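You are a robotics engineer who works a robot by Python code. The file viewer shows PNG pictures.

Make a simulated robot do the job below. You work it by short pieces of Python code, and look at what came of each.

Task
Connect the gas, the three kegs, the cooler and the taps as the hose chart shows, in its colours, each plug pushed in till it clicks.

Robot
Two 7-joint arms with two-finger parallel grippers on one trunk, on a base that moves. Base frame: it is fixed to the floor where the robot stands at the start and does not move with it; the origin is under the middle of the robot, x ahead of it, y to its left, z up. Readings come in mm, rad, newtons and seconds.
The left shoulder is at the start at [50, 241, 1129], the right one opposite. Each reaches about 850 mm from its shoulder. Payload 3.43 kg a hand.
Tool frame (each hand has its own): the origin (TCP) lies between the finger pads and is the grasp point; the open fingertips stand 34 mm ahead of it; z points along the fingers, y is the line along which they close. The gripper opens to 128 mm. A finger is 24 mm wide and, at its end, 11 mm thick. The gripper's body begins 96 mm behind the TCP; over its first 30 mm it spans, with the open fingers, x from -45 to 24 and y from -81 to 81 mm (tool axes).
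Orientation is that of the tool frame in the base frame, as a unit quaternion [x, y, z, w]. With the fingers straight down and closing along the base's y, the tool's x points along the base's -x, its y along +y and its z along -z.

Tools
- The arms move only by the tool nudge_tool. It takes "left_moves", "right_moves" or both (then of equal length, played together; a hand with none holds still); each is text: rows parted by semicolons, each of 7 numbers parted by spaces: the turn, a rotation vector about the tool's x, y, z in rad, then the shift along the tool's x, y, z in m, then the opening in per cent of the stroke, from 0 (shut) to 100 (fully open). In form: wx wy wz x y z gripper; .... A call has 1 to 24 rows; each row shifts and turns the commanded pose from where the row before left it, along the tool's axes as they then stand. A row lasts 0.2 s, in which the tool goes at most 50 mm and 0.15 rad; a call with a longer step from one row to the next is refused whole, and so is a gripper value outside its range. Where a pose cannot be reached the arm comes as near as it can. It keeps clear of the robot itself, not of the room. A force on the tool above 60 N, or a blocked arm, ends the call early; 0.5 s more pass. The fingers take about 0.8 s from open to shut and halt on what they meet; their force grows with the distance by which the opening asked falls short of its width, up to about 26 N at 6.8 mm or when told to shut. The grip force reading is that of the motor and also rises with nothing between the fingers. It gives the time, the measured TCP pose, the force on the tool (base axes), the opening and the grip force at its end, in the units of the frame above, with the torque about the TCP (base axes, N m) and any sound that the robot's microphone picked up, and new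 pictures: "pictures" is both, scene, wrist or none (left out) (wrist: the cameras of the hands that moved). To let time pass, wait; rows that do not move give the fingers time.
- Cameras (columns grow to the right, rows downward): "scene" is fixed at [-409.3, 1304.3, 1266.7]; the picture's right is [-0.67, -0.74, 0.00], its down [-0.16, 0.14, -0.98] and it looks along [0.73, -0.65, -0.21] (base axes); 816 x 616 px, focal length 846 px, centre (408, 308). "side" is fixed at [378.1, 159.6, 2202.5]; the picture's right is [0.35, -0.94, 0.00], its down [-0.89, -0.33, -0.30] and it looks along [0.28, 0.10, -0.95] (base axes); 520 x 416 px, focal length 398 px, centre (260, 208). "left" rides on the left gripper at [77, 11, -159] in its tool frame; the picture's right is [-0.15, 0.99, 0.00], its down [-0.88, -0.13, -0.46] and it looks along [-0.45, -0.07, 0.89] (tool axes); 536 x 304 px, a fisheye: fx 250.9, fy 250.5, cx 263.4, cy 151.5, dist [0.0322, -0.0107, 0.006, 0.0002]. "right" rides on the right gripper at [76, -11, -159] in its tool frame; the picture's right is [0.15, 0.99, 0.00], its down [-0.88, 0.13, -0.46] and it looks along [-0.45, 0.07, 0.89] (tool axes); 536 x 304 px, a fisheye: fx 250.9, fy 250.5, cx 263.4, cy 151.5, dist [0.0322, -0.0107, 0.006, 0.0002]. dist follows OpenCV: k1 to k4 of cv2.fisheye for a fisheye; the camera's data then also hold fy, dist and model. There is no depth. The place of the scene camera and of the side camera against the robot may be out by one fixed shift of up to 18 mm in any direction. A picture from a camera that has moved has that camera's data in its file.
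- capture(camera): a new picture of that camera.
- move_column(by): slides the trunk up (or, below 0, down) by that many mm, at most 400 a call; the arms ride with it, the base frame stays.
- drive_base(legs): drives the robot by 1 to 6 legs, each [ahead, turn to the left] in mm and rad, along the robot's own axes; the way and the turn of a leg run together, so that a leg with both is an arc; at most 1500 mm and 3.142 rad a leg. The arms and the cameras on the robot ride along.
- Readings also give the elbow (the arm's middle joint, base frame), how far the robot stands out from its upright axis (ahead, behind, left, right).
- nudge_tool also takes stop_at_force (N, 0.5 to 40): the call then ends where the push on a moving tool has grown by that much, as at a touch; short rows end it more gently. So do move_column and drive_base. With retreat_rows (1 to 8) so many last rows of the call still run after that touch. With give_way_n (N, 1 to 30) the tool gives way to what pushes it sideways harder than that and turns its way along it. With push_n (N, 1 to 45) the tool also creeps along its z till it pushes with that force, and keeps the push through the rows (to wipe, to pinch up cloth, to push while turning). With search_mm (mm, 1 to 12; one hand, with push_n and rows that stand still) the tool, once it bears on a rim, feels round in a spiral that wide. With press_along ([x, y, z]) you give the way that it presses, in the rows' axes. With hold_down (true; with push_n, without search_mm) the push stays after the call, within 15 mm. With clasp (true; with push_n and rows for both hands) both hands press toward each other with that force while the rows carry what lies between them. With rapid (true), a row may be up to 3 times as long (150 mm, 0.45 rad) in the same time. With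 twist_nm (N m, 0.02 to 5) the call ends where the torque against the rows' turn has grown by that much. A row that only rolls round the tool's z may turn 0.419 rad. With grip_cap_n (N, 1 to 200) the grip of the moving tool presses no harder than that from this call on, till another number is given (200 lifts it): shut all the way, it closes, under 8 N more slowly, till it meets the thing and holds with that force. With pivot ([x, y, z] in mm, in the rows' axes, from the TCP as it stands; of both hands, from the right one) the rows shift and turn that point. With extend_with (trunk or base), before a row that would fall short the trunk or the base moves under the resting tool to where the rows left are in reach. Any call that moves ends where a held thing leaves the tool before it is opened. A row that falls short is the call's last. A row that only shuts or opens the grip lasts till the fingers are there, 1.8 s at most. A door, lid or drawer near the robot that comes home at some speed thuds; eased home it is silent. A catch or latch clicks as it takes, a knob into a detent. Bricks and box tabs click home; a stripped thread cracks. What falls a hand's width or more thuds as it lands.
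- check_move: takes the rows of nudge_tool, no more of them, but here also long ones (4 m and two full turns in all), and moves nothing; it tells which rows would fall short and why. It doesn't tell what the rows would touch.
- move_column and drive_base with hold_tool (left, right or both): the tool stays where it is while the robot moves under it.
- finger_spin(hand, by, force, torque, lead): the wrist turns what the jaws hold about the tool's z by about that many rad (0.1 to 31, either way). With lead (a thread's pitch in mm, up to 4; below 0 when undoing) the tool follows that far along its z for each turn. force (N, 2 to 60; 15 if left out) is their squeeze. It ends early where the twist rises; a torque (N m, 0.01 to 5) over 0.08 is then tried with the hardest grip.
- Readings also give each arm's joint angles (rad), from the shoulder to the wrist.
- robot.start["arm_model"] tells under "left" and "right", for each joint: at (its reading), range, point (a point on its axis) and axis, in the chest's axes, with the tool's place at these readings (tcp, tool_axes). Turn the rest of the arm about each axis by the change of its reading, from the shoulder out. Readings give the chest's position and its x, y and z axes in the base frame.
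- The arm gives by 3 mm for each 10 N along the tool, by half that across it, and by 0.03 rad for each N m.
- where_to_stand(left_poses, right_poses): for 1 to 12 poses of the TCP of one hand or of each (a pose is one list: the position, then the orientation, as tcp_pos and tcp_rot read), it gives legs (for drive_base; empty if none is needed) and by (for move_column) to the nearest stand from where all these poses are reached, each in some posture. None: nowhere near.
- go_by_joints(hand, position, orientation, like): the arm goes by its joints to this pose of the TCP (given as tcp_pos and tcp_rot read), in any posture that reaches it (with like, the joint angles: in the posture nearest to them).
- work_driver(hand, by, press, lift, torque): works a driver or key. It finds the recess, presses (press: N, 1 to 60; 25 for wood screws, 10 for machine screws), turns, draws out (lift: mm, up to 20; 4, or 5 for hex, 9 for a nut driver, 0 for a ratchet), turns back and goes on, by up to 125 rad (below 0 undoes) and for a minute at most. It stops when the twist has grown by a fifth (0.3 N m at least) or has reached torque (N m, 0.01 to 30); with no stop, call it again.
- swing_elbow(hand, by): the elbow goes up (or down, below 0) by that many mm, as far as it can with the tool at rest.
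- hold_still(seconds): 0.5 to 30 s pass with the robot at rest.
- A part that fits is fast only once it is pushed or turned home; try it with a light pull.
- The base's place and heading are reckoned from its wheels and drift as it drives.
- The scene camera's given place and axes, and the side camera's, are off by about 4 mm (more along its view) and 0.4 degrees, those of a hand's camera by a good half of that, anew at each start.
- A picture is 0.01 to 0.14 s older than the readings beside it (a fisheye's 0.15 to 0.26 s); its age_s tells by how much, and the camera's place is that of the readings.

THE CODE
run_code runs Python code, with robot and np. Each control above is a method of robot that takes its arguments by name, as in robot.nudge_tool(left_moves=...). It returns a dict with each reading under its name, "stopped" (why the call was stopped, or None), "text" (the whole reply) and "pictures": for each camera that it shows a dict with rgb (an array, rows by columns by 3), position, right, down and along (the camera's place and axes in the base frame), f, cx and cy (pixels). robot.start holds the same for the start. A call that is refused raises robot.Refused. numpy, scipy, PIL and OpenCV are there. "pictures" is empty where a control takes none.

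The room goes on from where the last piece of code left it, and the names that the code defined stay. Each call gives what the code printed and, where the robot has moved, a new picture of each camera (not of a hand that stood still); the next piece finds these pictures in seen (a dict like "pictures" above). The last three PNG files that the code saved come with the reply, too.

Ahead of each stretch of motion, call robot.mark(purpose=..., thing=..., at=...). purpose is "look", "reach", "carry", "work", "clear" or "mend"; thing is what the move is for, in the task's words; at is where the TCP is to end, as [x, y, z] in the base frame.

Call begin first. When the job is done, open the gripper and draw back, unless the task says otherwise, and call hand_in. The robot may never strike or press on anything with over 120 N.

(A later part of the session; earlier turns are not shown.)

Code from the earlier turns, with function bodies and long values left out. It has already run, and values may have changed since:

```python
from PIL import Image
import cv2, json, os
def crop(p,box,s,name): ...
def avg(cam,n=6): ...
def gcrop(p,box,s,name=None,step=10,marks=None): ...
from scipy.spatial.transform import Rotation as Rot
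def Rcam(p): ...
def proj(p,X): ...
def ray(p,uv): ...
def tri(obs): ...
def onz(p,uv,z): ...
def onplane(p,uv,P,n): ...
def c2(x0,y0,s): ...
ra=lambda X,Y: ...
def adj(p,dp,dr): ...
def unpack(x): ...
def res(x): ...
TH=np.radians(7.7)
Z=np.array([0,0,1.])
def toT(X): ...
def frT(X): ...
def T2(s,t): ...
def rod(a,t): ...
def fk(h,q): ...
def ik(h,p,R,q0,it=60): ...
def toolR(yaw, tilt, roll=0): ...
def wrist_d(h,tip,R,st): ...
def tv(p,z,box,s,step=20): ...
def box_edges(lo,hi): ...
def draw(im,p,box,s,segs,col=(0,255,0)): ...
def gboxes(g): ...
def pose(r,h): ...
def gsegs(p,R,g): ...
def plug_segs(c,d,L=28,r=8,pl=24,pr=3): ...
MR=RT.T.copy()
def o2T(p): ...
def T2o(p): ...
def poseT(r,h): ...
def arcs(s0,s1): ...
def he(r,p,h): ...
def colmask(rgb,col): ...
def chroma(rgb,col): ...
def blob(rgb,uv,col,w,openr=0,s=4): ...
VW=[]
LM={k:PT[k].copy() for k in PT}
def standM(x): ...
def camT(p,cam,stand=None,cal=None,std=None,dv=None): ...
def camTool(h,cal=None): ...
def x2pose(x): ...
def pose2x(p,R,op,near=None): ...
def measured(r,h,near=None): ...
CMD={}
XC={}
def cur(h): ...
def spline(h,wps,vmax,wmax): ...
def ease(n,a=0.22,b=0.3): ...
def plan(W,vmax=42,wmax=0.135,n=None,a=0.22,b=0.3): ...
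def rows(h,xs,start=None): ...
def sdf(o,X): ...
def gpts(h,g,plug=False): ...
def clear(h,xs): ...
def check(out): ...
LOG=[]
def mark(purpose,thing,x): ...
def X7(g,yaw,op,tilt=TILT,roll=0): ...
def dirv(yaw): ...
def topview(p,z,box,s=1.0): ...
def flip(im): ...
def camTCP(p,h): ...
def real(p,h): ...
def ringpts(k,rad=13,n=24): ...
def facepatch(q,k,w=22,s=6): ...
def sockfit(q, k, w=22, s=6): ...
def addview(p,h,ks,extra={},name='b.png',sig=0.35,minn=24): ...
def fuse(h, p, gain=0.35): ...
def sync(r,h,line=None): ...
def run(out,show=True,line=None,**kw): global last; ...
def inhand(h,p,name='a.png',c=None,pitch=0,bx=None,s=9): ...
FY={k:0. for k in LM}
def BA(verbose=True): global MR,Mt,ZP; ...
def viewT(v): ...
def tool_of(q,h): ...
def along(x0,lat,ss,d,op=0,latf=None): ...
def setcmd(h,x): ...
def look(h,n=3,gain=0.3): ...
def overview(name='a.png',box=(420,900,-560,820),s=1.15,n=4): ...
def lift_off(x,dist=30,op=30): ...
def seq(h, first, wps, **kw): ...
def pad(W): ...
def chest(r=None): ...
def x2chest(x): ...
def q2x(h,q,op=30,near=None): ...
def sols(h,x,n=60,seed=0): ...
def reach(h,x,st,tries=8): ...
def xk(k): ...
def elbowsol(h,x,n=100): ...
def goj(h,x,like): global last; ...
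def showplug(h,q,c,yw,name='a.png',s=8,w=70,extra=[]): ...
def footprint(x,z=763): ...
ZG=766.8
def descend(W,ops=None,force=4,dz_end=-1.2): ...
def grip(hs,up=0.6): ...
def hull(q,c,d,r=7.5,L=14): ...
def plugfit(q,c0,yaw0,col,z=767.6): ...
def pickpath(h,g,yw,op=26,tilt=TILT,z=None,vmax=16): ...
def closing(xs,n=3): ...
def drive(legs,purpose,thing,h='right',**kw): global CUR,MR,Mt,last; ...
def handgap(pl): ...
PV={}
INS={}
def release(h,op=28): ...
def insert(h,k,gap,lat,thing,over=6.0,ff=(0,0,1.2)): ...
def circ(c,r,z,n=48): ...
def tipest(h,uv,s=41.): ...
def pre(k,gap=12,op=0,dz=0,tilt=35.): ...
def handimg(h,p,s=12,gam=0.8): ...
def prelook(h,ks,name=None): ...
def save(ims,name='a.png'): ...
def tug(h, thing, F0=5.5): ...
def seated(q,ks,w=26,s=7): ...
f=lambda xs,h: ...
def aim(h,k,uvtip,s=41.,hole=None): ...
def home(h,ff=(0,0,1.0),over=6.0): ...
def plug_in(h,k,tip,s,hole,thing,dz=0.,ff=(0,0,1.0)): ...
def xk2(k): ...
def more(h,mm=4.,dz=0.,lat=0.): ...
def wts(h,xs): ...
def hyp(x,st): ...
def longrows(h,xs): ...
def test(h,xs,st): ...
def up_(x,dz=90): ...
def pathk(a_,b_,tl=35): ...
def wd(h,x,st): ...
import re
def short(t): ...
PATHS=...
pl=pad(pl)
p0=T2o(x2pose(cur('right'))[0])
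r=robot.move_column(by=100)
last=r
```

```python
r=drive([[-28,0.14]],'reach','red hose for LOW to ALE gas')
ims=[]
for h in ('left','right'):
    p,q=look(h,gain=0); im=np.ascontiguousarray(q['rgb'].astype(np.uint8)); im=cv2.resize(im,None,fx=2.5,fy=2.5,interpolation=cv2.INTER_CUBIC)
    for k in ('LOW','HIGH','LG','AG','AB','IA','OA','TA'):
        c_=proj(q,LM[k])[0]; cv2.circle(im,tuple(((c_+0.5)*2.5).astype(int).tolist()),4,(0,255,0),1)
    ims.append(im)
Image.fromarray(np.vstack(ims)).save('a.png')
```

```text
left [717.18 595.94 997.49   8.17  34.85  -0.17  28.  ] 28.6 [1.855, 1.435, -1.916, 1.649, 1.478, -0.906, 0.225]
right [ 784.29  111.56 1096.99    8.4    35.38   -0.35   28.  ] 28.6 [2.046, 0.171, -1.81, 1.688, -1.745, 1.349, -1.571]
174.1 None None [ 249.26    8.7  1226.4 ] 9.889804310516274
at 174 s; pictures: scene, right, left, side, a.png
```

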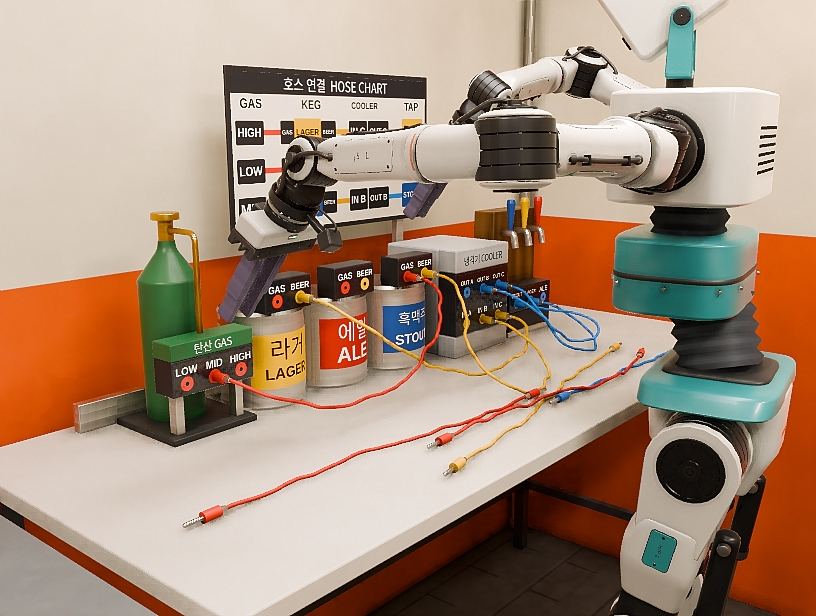

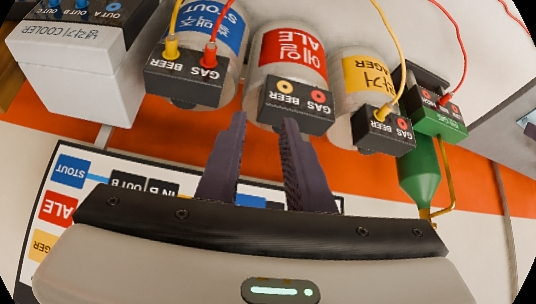

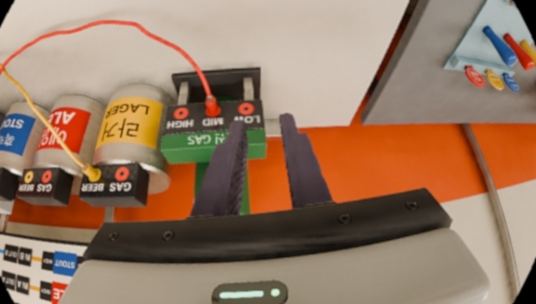

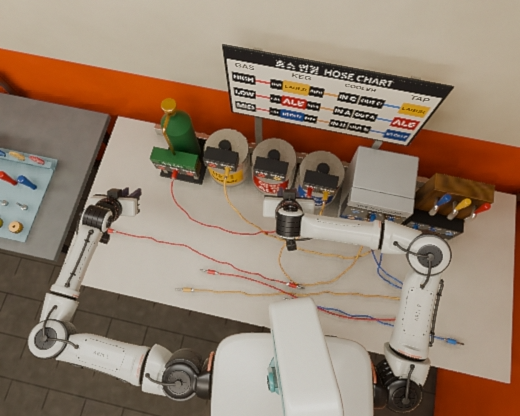

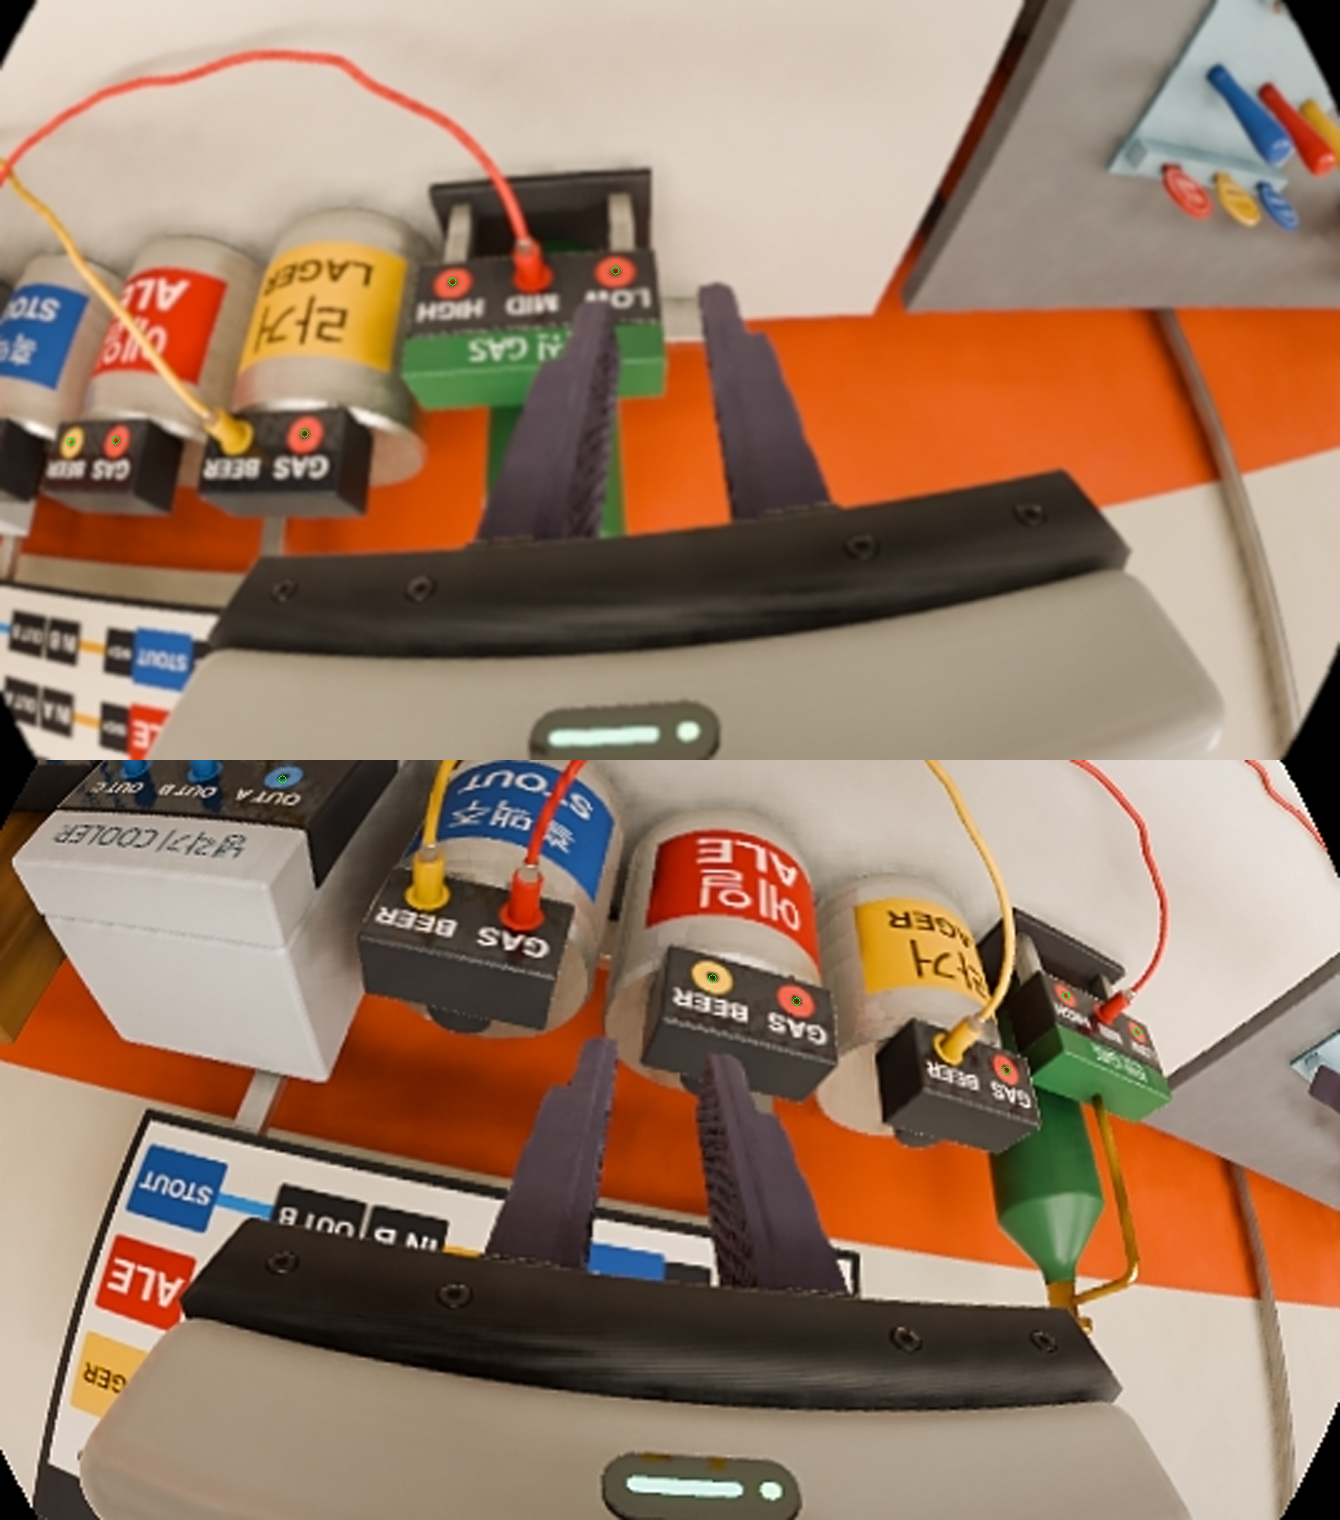

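```python
p,q=look('left',gain=0); addview(p,'left',['LOW','HIGH','LG','AG','AB'],name=None)
p,q=look('right',gain=0); addview(p,'right',['OA','AB','AG','LG'],name=None); BA()
gl=np.array([547,322,768.]); yl=90.; gr=np.array([536,-374,768.]); yr=-76.
hl=X7(gl-dirv(yl)*10+[0,0,22],yl,26); hr=X7(gr-dirv(yr)*10+[0,0,23],yr,25)
W={'left':[X7([670,500,925],32,27),X7([590,370,835],72,26),hl],'right':[X7([745,-90,985],-15,27),X7([630,-305,860],-55,26),hr]}
pl=plan(W); check(pl); print(handgap(pl))
st=(249,9,9.9,1227); print([wd('right',x,st) for x in pl['right']])
```

```text
LOW (array([-0.12,  1.17]), np.float64(13.23), 37)
  HIGH (array([0.34, 1.59]), np.float64(12.86), 40)
  LG (array([0.82, 0.71]), np.float64(13.01), 42)
  AG (array([0.96, 1.05]), np.float64(13.37), 22)
  AB (array([4.37, 1.47]), np.float64(12.69), 17)
  OA (array([-0.68, -2.3 ]), np.float64(12.03), 28)
  AB (array([-0.42, -0.49]), np.float64(12.73), 52)
  AG (array([-0.31, -0.37]), np.float64(12.28), 36)
  LG (array([-0.23,  0.05]), np.float64(12.44), 20)
cost 127.6 n 790 ZP 768.9 dv [ 0.22  0.02  0.41 -0.54 -0.64  0.57]
left [ 1.07 -0.75 -1.37 -2.04  0.14 -3.83]
right [-0.49  0.5  -0.58 -1.9   3.18  0.6 ]
{0: array([0., 0., 0.]), 1: array([-3.05, -1.11,  0.07]), 2: array([0., 0., 0.]), 3: array([-4.17, -1.86, -3.65]), 4: array([-3.94, -1.25, -3.35]), 5: array([-4.09, -1.3 , -2.95])}
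left 17 rows {'finger': (152.1, 'gaspanel', 1), 'body': (202.3, 'pipe', 0), 'cam': (300.7, 'headS', 16)}
right 17 rows {'finger': (77.4, 'cooler', 5), 'body': (151.6, 'cooler', 8), 'cam': (253.4, 'cooler', 7)}
every row is in reach
246.6
[423, 407, 386, 360, 335, 314, 296, 279, 265, 256, 251, 252, 254, 257, 260, 263, 265]
at 174 s; pictures: scene, side
```

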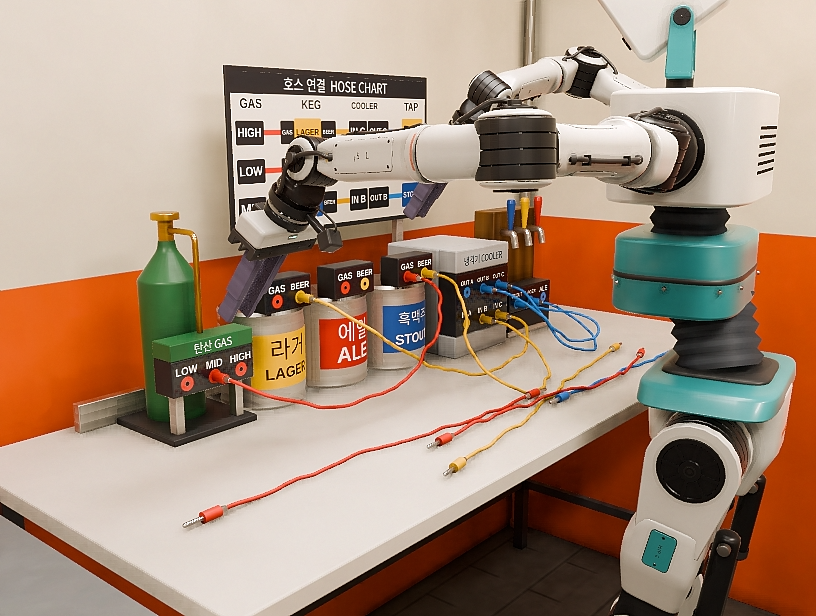

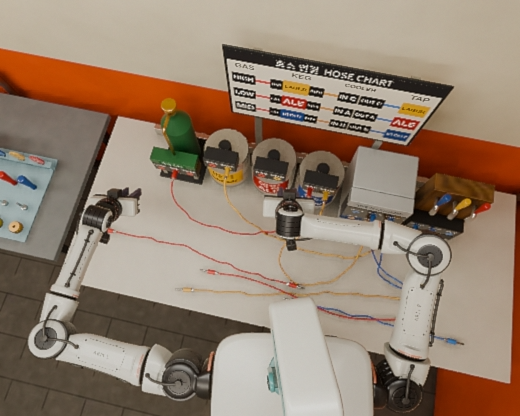

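```python
VW[-1]['obs'].pop('OA',None); VW[-1]['sig']=0.9; VW[-2]['sig']=0.9; BA()
pl=plan(W)
mark('reach','red hose for LOW to ALE gas',pl['left'][-1]); r=run(pl)
def hoverlook(spec,col,ops):
    ims=[]; G={}
    for h,(g0,y0) in spec.items():
        p,q=look(h); g,yw=plugfit(q,g0,y0,col); G[h]=(g,yw)
        ims.append(showplug(h,q,g,yw,name=None,w=70,s=5,extra=footprint(X7(g,yw,ops[h]))))
    save(ims,'a.png'); return G
G=hoverlook({'left':(gl,yl),'right':(gr,yr)},'R',{'left':26,'right':25})
```

```text
cost 74.3 n 788 ZP 768.89 dv [ 0.06  0.04  0.07  0.07 -0.12  0.01]
left [ 1.08 -0.75 -1.36 -2.07  0.12 -3.83]
right [-0.49  0.49 -0.57 -1.95  3.17  0.69]
{0: array([0., 0., 0.]), 1: array([-2.97, -1.09,  0.05]), 2: array([-0., -0., -0.]), 3: array([-4.11, -1.83, -3.64]), 4: array([-3.88, -1.22, -3.37]), 5: array([-3.15, -3.26,  0.58])}
t 178.0 stopped: None {'stops so far': 1}
  left [545.44 311.96 789.55  90.31  35.25  -0.07  27.5 ] err [-1.56 -0.04 -0.45  0.31  0.25 -0.07] F [ 0.52  0.84 -0.3 ] grip 0.0
  right [ 534.2  -364.73  791.67  -75.85   35.3    -0.01   25.4 ] err [ 0.62 -0.44  0.67  0.15  0.3  -0.01] F [-0.3  -0.77  0.1 ] grip 0.1
plug [545.66 319.33  92.47] score 30.3
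box (np.int64(191), np.int64(42), np.int64(331), np.int64(182)) scale 5
plug [ 535.42 -371.57  -70.88] score 52.6
box (np.int64(194), np.int64(39), np.int64(334), np.int64(179)) scale 5
at 178 s; pictures: scene, right, left, side, a.png
```

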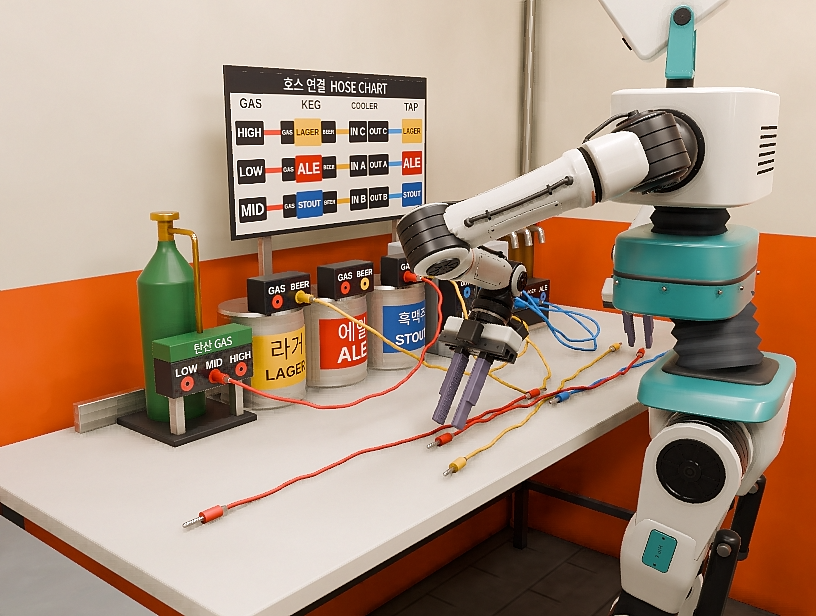

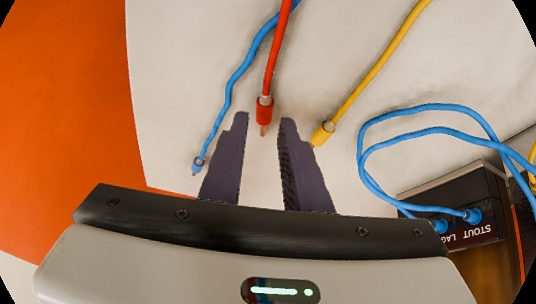

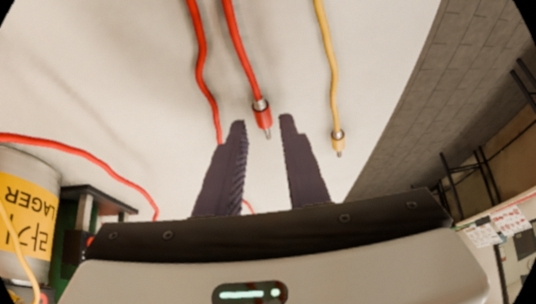

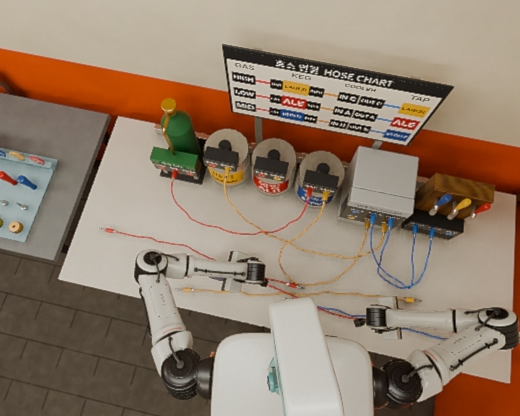

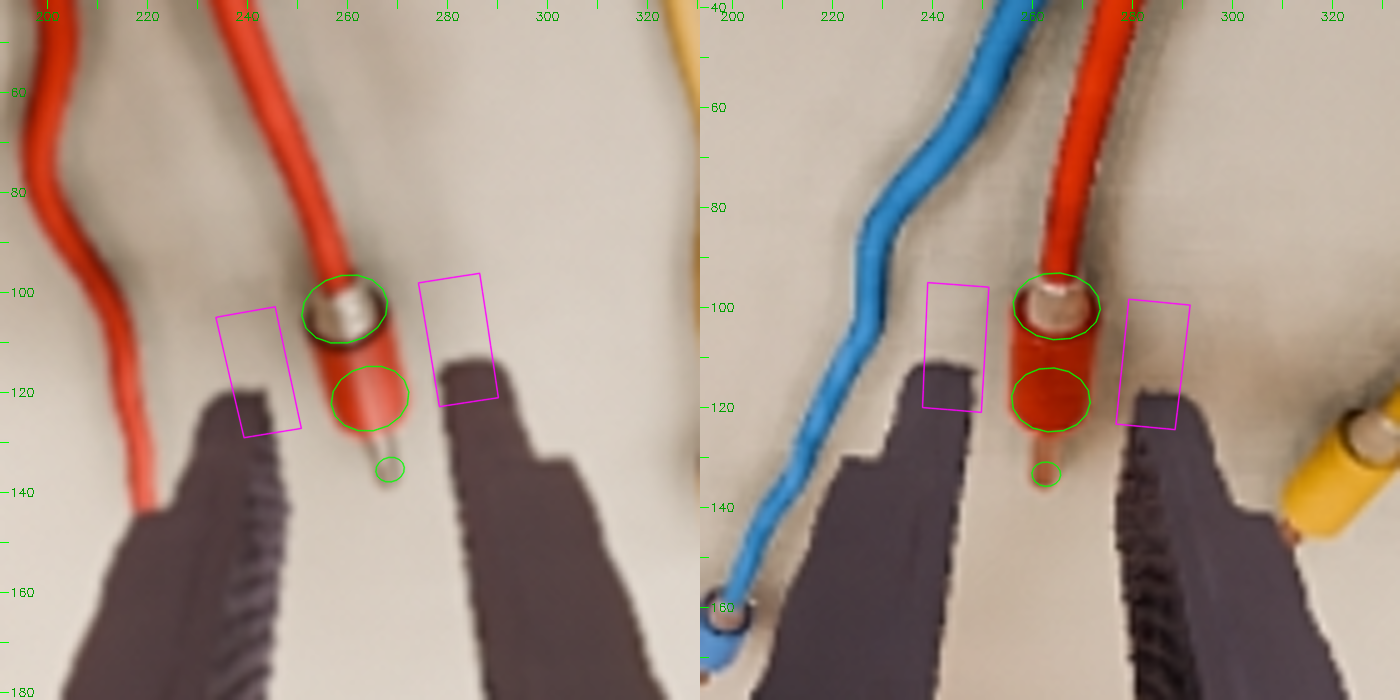

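```python
gL,yL=G['left']; gR,yR=G['right']
gL2=gL+dirv(yL)*2.2; gR2=gR+dirv(yR)*0.5
mark('reach','red hose for LOW to ALE gas',X7([*gL2[:2],ZG],yL,26))
r=descend({'left':(gL2,yL),'right':(gR2,yR)},{'left':26,'right':25},dz_end=-0.6)
print({h:XC[h] for h in XC})
```

```text
t 180.0 stopped: stopped in row 6 (left hand): the force on the tool changed by as much as was asked; the commanded pose now lies on the row's line, as far along as the tool got {'stops so far': 1}
  left [544.31 322.79 767.18  92.58  35.03  -0.17  27.5 ] err [-1.25  1.26  0.98  0.1  -0.03 -0.17] F [-0.38  0.15  1.  ] grip 0.0
  right [ 536.37 -372.1   767.22  -70.98   35.13   -0.22   25.4 ] err [ 0.79 -0.06  1.02 -0.1   0.04 -0.22] F [-0.28  0.14 -0.9 ] grip 0.0
{'left': array([545.56, 321.53, 767.72,  92.47,  35.06,   0.  ,  26.  ]), 'right': array([ 535.58, -372.04,  767.3 ,  -70.88,   35.09,    0.  ,   25.  ])}
at 180 s; pictures: scene, right, left, side
```

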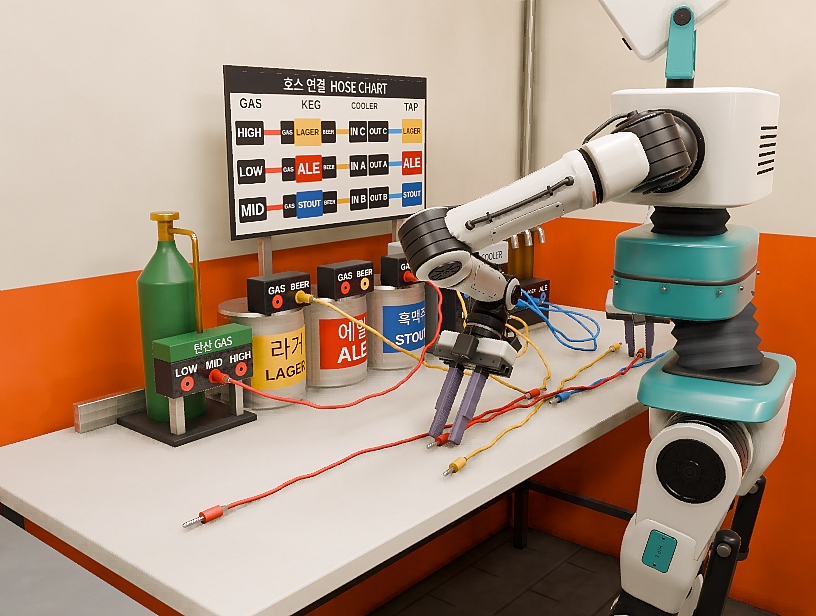

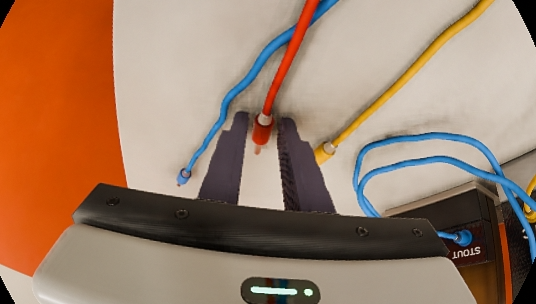

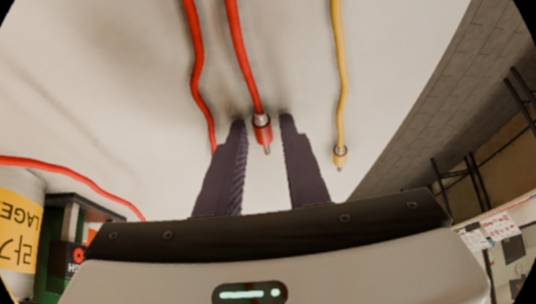

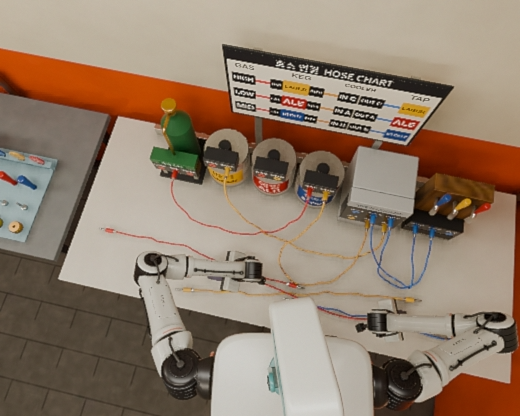

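```python
o={}
for h,up in (('left',-0.1),('right',0.0)):
    x=cur(h); x[2]+=up; x[6]=0; o[h]=np.array([x]*3)
r=run(o)
ims=[]
for h in ('left','right'):
    p,q=look(h,gain=0); ims.append(handimg(h,p))
save(ims,'a.png')
W={'left':[X7([548,322,800],88,0),X7([575,365,880],68,0),X7([650,500,915],35,0),X7([755,580,875],6,0),pre('LOW',14)],
   'right':[X7([545,-345,800],-72,0),X7([610,-235,890],-62,0),X7([655,-30,985],-40,0),X7([745,195,985],-8,0),pre('AG',14)]}
pl=plan(W,vmax=40); check(pl); print(handgap(pl))
print([round(np.linalg.norm(a[:3]-b_[:3])) for a,b_ in zip(pl['left'],pl['right'])]); print([wd('right',x,st) for x in pl['right']])
```

```text
t 181.2 stopped: None {'left_mean force': [-0.54, 0.12, 0.58], 'right_mean force': [-0.46, -0.2, -0.57], 'stops so far': 1}
  left [544.22 322.79 767.19  92.62  35.04  -0.02  14.5 ] err [-1.34  1.26 -0.43  0.15 -0.02 -0.02] F [ 0.77 -0.3  -0.4 ] grip 26.2
  right [ 536.27 -372.11  767.13  -71.04   35.16   -0.2    14.6 ] err [ 0.68 -0.06 -0.18 -0.16  0.07 -0.2 ] F [-0.13 -0.18 -0.5 ] grip 25.9
left nominal tip [268.02 151.46]
right nominal tip [257.74 149.6 ]
left 24 rows {'finger': (46.7, 'gaspanel', 23), 'body': (121.0, 'pipe', 23), 'cam': (213.3, 'gaspanel', 23)}
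right 24 rows {'finger': (46.3, 'headA', 23), 'body': (136.5, 'headA', 23), 'cam': (221.2, 'headA', 23)}
every row is in reach
184.6
[686, 675, 661, 645, 631, 617, 602, 588, 578, 570, 561, 549, 532, 509, 482, 454, 429, 412, 402, 396, 391, 388, 387, 386]
[272, 264, 257, 251, 250, 253, 258, 266, 276, 291, 309, 330, 353, 381, 411, 442, 470, 491, 503, 511, 520, 528, 534, 537]
at 181 s; pictures: scene, right, left, side, a.png
```

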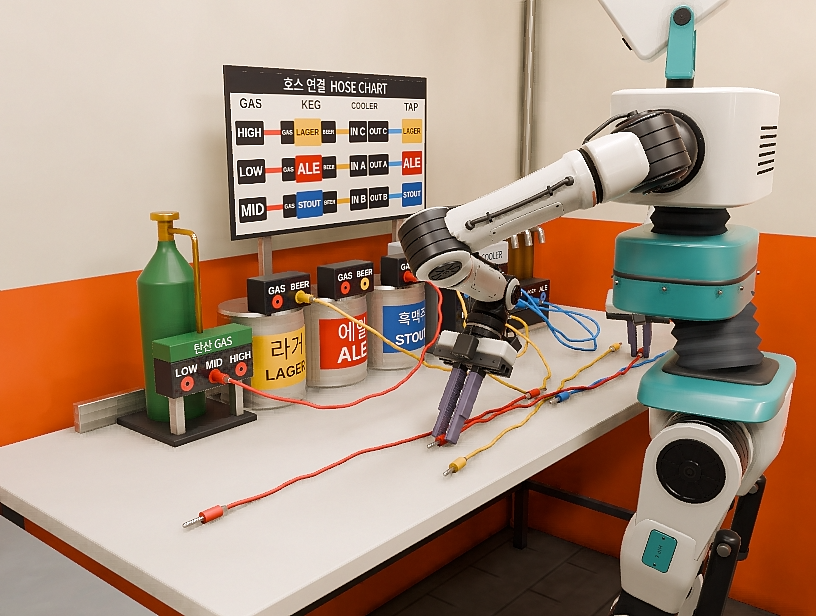

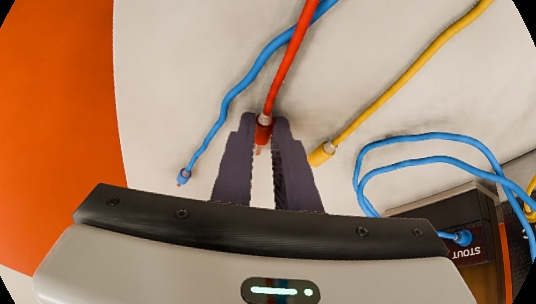

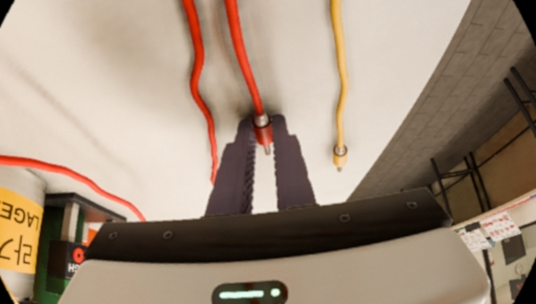

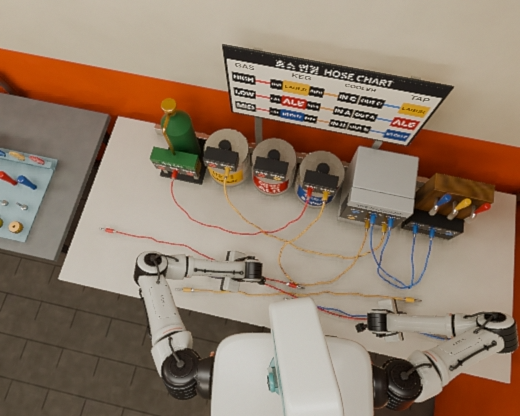

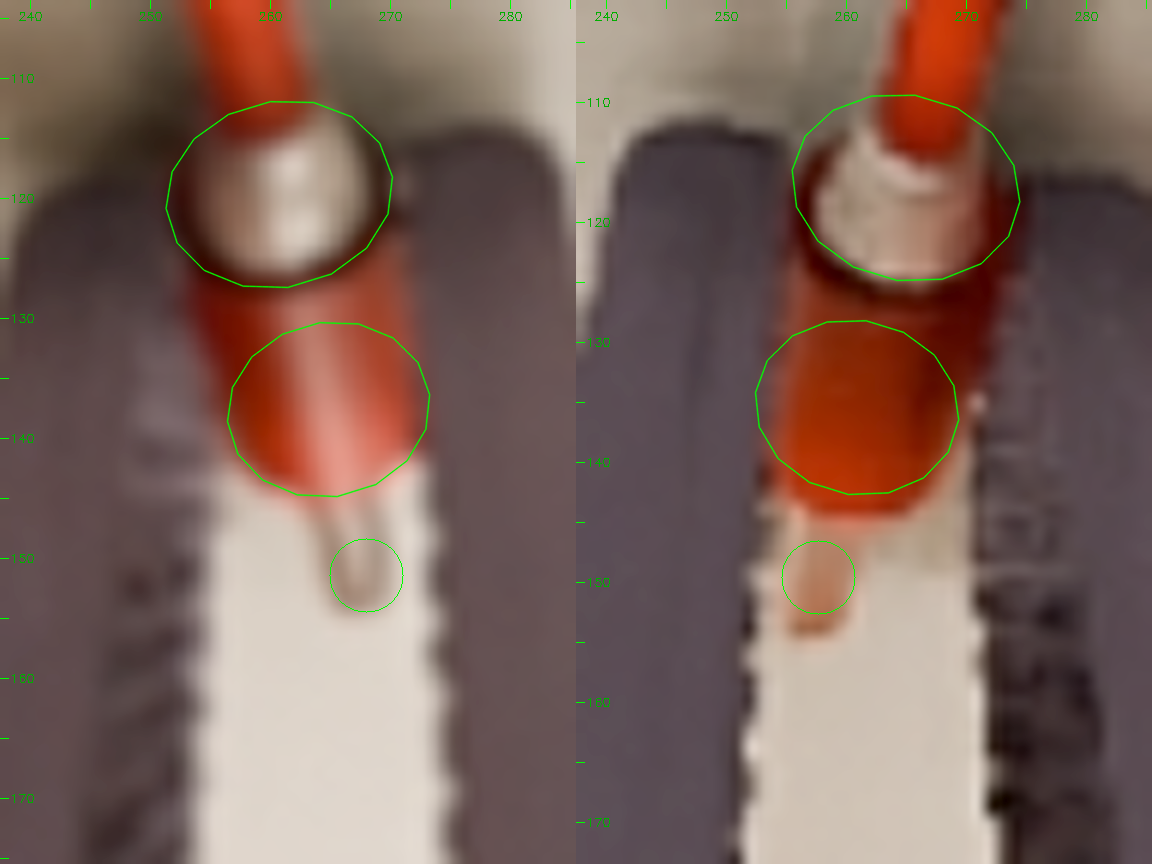

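```python
W={'left':[X7([548,335,805],88,0),X7([570,410,895],70,0),X7([640,545,945],38,0),X7([755,585,882],6,0),pre('LOW',14)],
   'right':[X7([545,-345,800],-72,0),X7([610,-235,890],-62,0),X7([655,-30,995],-40,0),X7([745,195,988],-8,0),pre('AG',14)]}
pl=plan(W,vmax=40); check(pl)
print([round(np.linalg.norm(a[:3]-b_[:3])) for a,b_ in zip(pl['left'],pl['right'])])
t=robot.check_move(**{h+'_moves':rows(h,xs[:24])[0] for h,xs in pl.items()})['text']
if 'every row' in t:
    mark('carry','red hose for LOW to ALE gas',pl['left'][-1]); r=run(pl)
    il=prelook('left',['LOW']); ir=prelook('right',['AG','AB']); BA(); save([il,ir],'a.png')
```

```text
left 25 rows {'finger': (46.7, 'gaspanel', 24), 'body': (121.0, 'pipe', 24), 'cam': (213.3, 'gaspanel', 24)}
right 25 rows {'finger': (46.3, 'headA', 24), 'body': (136.5, 'headA', 24), 'cam': (221.2, 'headA', 24)}
every row is in reach
[690, 684, 678, 671, 664, 657, 649, 640, 633, 626, 618, 605, 588, 563, 531, 496, 462, 433, 414, 404, 398, 393, 389, 387, 386]
t 187.1 stopped: None {'stops so far': 1}
  left [805.49 583.07 861.55  -0.12  35.23  -0.11  14.5 ] err [-0.32  0.31  2.51 -0.12  0.23 -0.11] F [-0.15 -0.38  0.1 ] grip 26.2
  right [820.63 210.46 958.81   0.6   35.12  -0.09  14.6 ] err [ 4.71  0.45 -0.27 -0.1   0.12 -0.09] F [-0.38  0.15 -0.3 ] grip 25.9
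  LOW (array([-0.87,  0.18]), np.float64(12.35), 39)
left nominal tip [268.02 151.46]
  AG (array([ 0.15, -0.22]), np.float64(11.99), 35)
  AB (array([-0.47,  0.03]), np.float64(12.42), 71)
right nominal tip [257.74 149.6 ]
cost 75.3 n 806 ZP 768.98 dv [ 0.19 -0.14 -0.21  0.11  0.09 -0.18]
left [ 1.09 -0.74 -1.39 -2.06  0.1  -3.81]
right [-0.52  0.5  -0.55 -1.89  3.26  0.76]
{0: array([0., 0., 0.]), 1: array([-3.06, -1.04,  0.03]), 2: array([ 0., -0.,  0.]), 3: array([-4.19, -1.81, -3.63]), 4: array([-3.94, -1.16, -3.43]), 5: array([-2.45, -3.56,  1.59])}
at 187 s; pictures: scene, right, left, side, a.png
```

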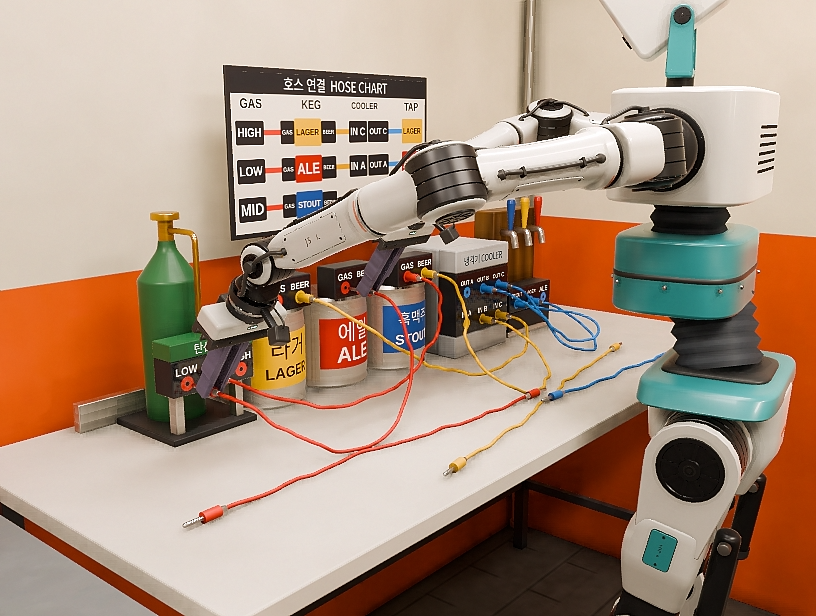

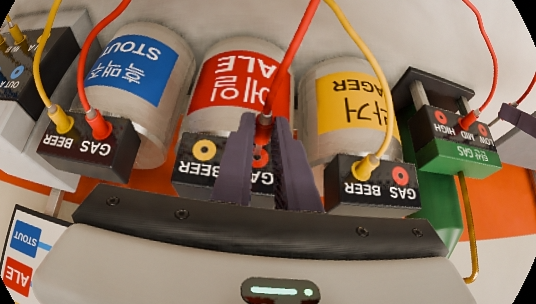

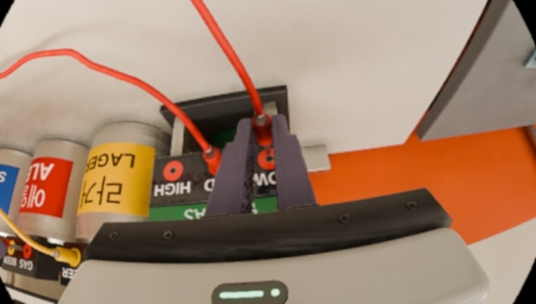

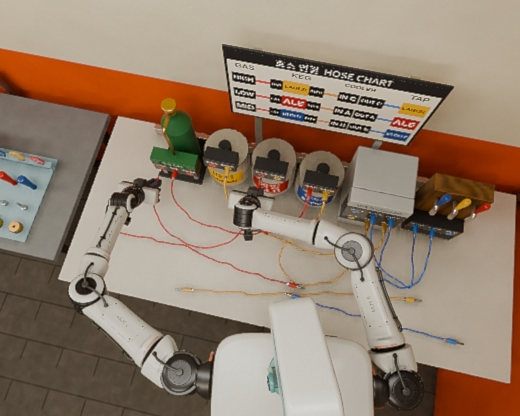

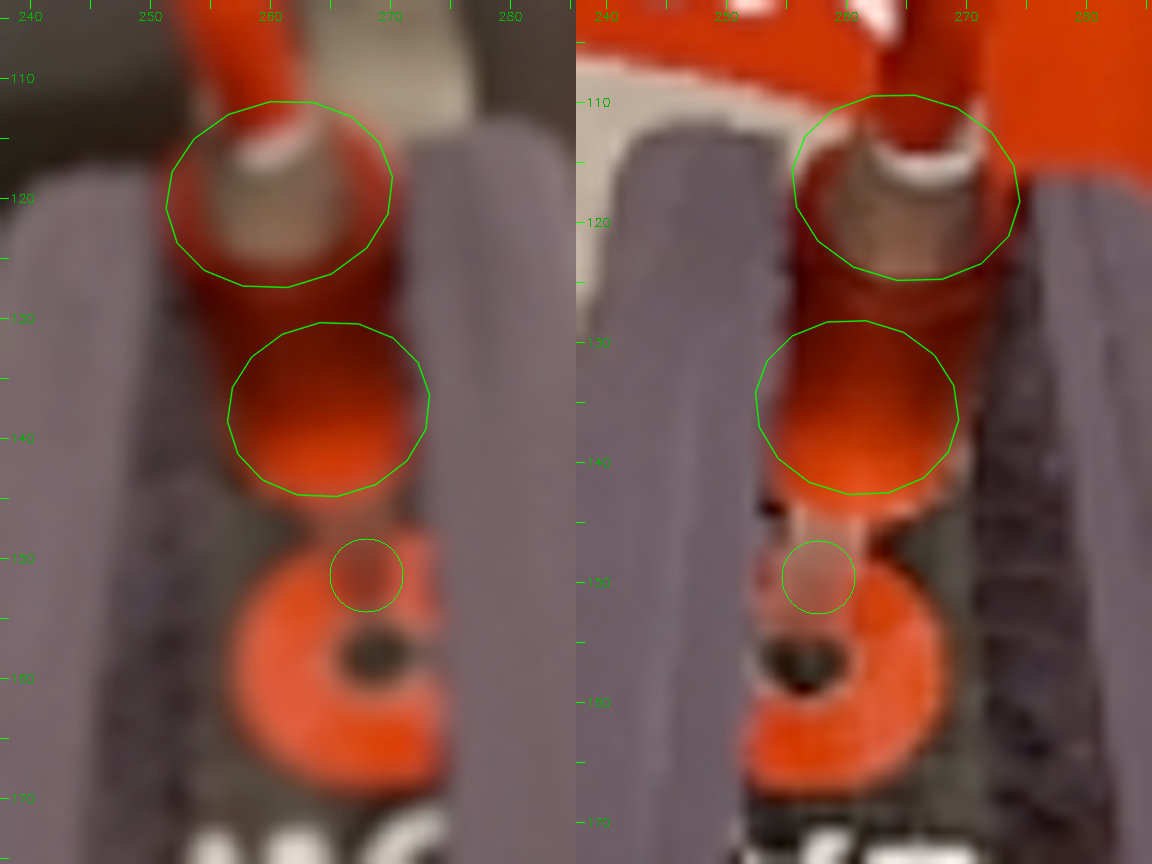

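```python
def plug_full(h,k,tip,s,hole,thing,dz=0.,over=7.5):
    g_,l_=aim(h,k,tip,s,hole); l_[2]+=dz
    r=insert(h,k,g_,l_,thing,over=over,ff=(0,0,0.7))
    if not r.get('heard') and not r['stopped']:
        m=measured(r,h,XC[h]); rest=(LM[k]-m[:3])@dirv(FY[k])-14-(s-41); print('rest',rest)
        if rest<3.5: r=more(h,4.0)
    if r.get('heard') and not r['stopped']: r=tug(h,thing)
    return r
r=plug_full('left','LOW',(267.6,152.2),42.5,(268.8,158.0),'red hose plug into LOW',dz=0.,over=6.5)
ir=prelook('right',['AG','AB']); BA(False); save([ir],'a.png'); print(proj(viewT(PV['right']),LM['AG'])[0])
```

```text
left LOW tip (ahead,left,up) [42.5  -0.56 -0.03] gap 12.4 fix [ 0.   -0.29 -1.  ] socket px [268.78 158.2 ] (268.8, 158.0)
t 188.7 stopped: None {'stops so far': 1}
  left [826.33 582.86 858.85  -0.06  35.23  -0.11  14.5 ] err [-0.94  0.1   0.2  -0.11  0.18 -0.06] F [-0.05 -0.4  -0.4 ] grip 26.6
t 190.5 stopped: None {'heard': 'snap', 'stops so far': 1}
  left [848.62 584.08 860.31   0.33  34.51   0.05  14.5 ] err [-6.16  1.32  0.97  0.28 -0.54  0.1 ] F [-10.75  -2.7    3.1 ] grip 26.0
t 191.6 stopped: None {'left_mean force': [5.65, 1.06, -1.92], 'right_mean force': [0.06, -0.34, -0.64], 'stops so far': 1}
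  left [847.8  583.34 858.69   0.4   35.36   0.21  14.5 ] err [2.13 0.57 0.05 0.35 0.31 0.26] F [ 6.59  0.23 -1.2 ] grip 25.8
  AG (array([0.74, 0.35]), np.float64(12.05), 37)
  AB (array([0.57, 0.48]), np.float64(12.32), 72)
right nominal tip [257.75 149.61]
[257.35 157.27]
at 192 s; pictures: scene, left, side, a.png
```

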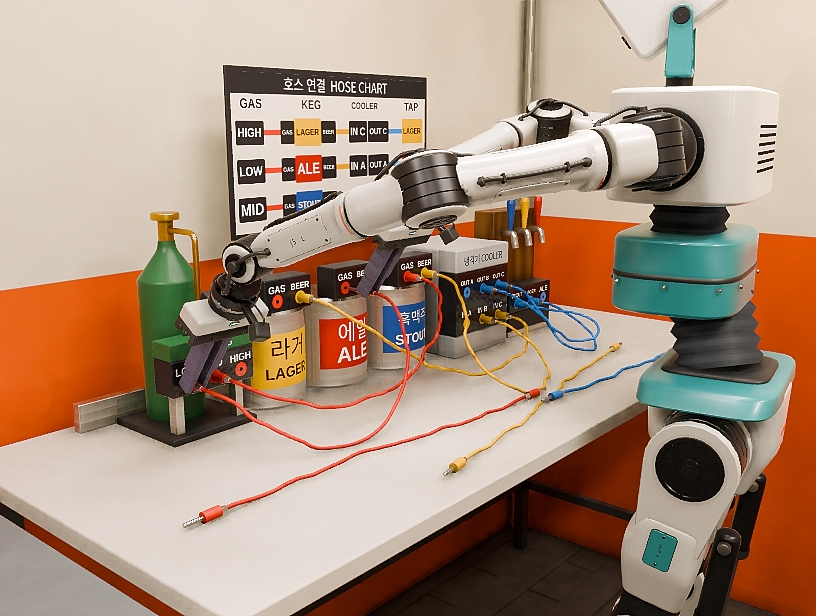

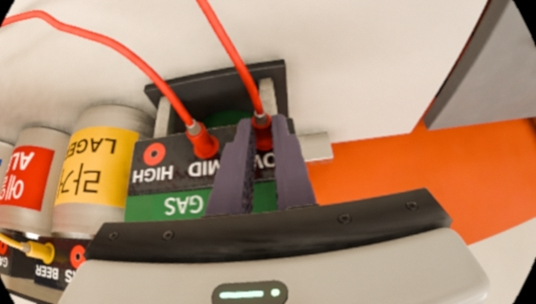

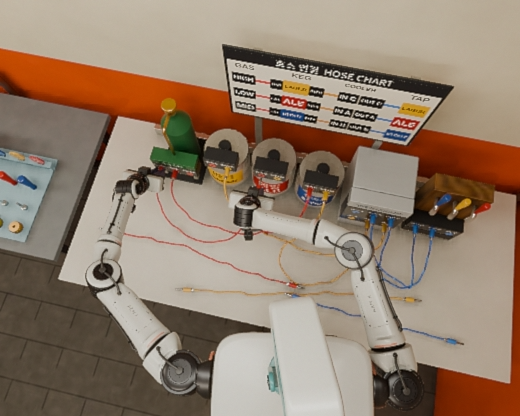

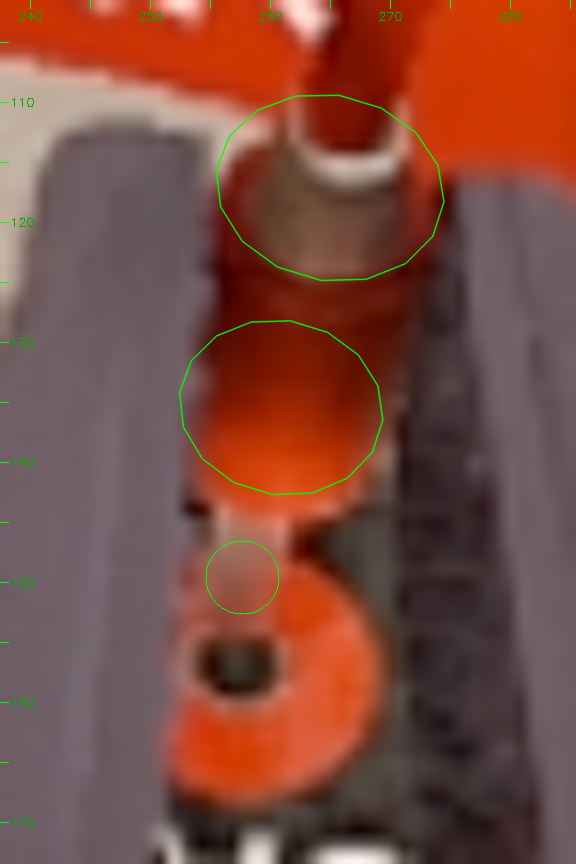

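```python
r=plug_full('right','AG',(257.5,151.5),42.6,(257.4,156.9),'red hose plug into ALE gas',dz=0.3,over=7.5)
```

```text
right AG tip (ahead,left,up) [42.6   0.03  1.25] gap 9.7 fix [-0.01  1.12 -0.33] socket px [257.35 157.27] (257.4, 156.9)
t 193.1 stopped: None {'stops so far': 1}
  right [837.87 211.2  958.02   0.31  34.85  -0.33  14.6 ] err [ 1.15  0.12 -0.53 -0.35 -0.16 -0.23] F [-2.65 -2.47  1.7 ] grip 26.1
t 195.0 stopped: None {'heard': 'snap', 'stops so far': 1}
  right [858.53 213.05 958.62   0.42  33.91  -0.3   14.6 ] err [-6.68  1.63 -0.63 -0.23 -1.1  -0.19] F [-16.62  -4.33   3.7 ] grip 25.9
t 196.1 stopped: None {'left_mean force': [4.1, 0.62, -0.76], 'right_mean force': [-0.09, 2.49, 1.75], 'stops so far': 1}
  right [857.32 213.25 958.1    0.73  34.78   0.26  14.6 ] err [ 1.42  1.94 -0.45  0.08 -0.23  0.37] F [0.14 1.8  1.3 ] grip 26.6
at 196 s; pictures: scene, right, side
```

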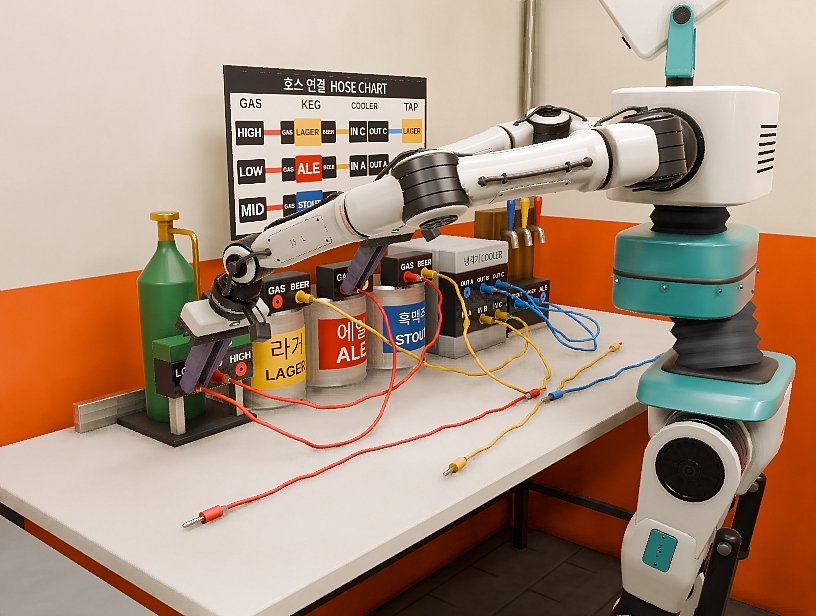

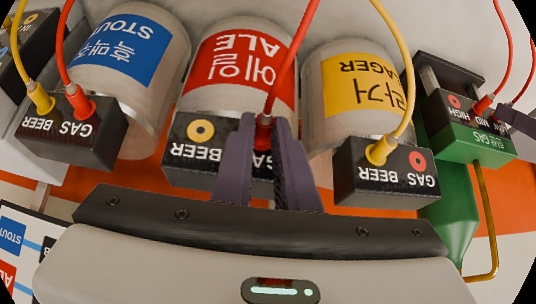

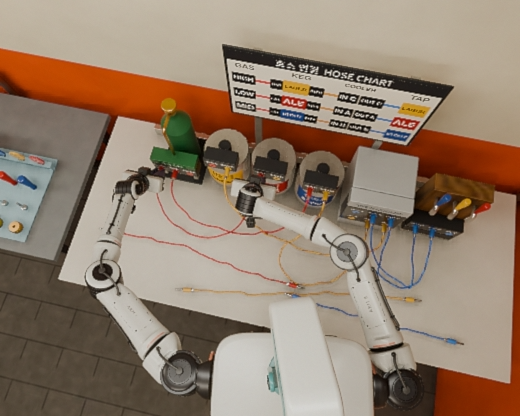

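```python
def pullmore(h,mm):
    x0,l_,gap,d=INS[h]; x=cur(h); xs=np.array([x]*3)
    for i,f in enumerate((0.7,1,1)): xs[i,:3]-=d*mm*f
    return run({h:xs})
r=pullmore('right',3.0)
a,b=overview('a.png',box=(420,860,-420,860),s=1.2,n=5)
```

```text
t 196.8 stopped: None {'stops so far': 1}
  right [857.26 213.16 958.14   0.73  34.89   0.25  14.6 ] err [ 4.36  1.88 -0.41  0.07 -0.12  0.36] F [4.68 3.31 0.8 ] grip 26.0
at 197 s; pictures: scene, side, a.png
```

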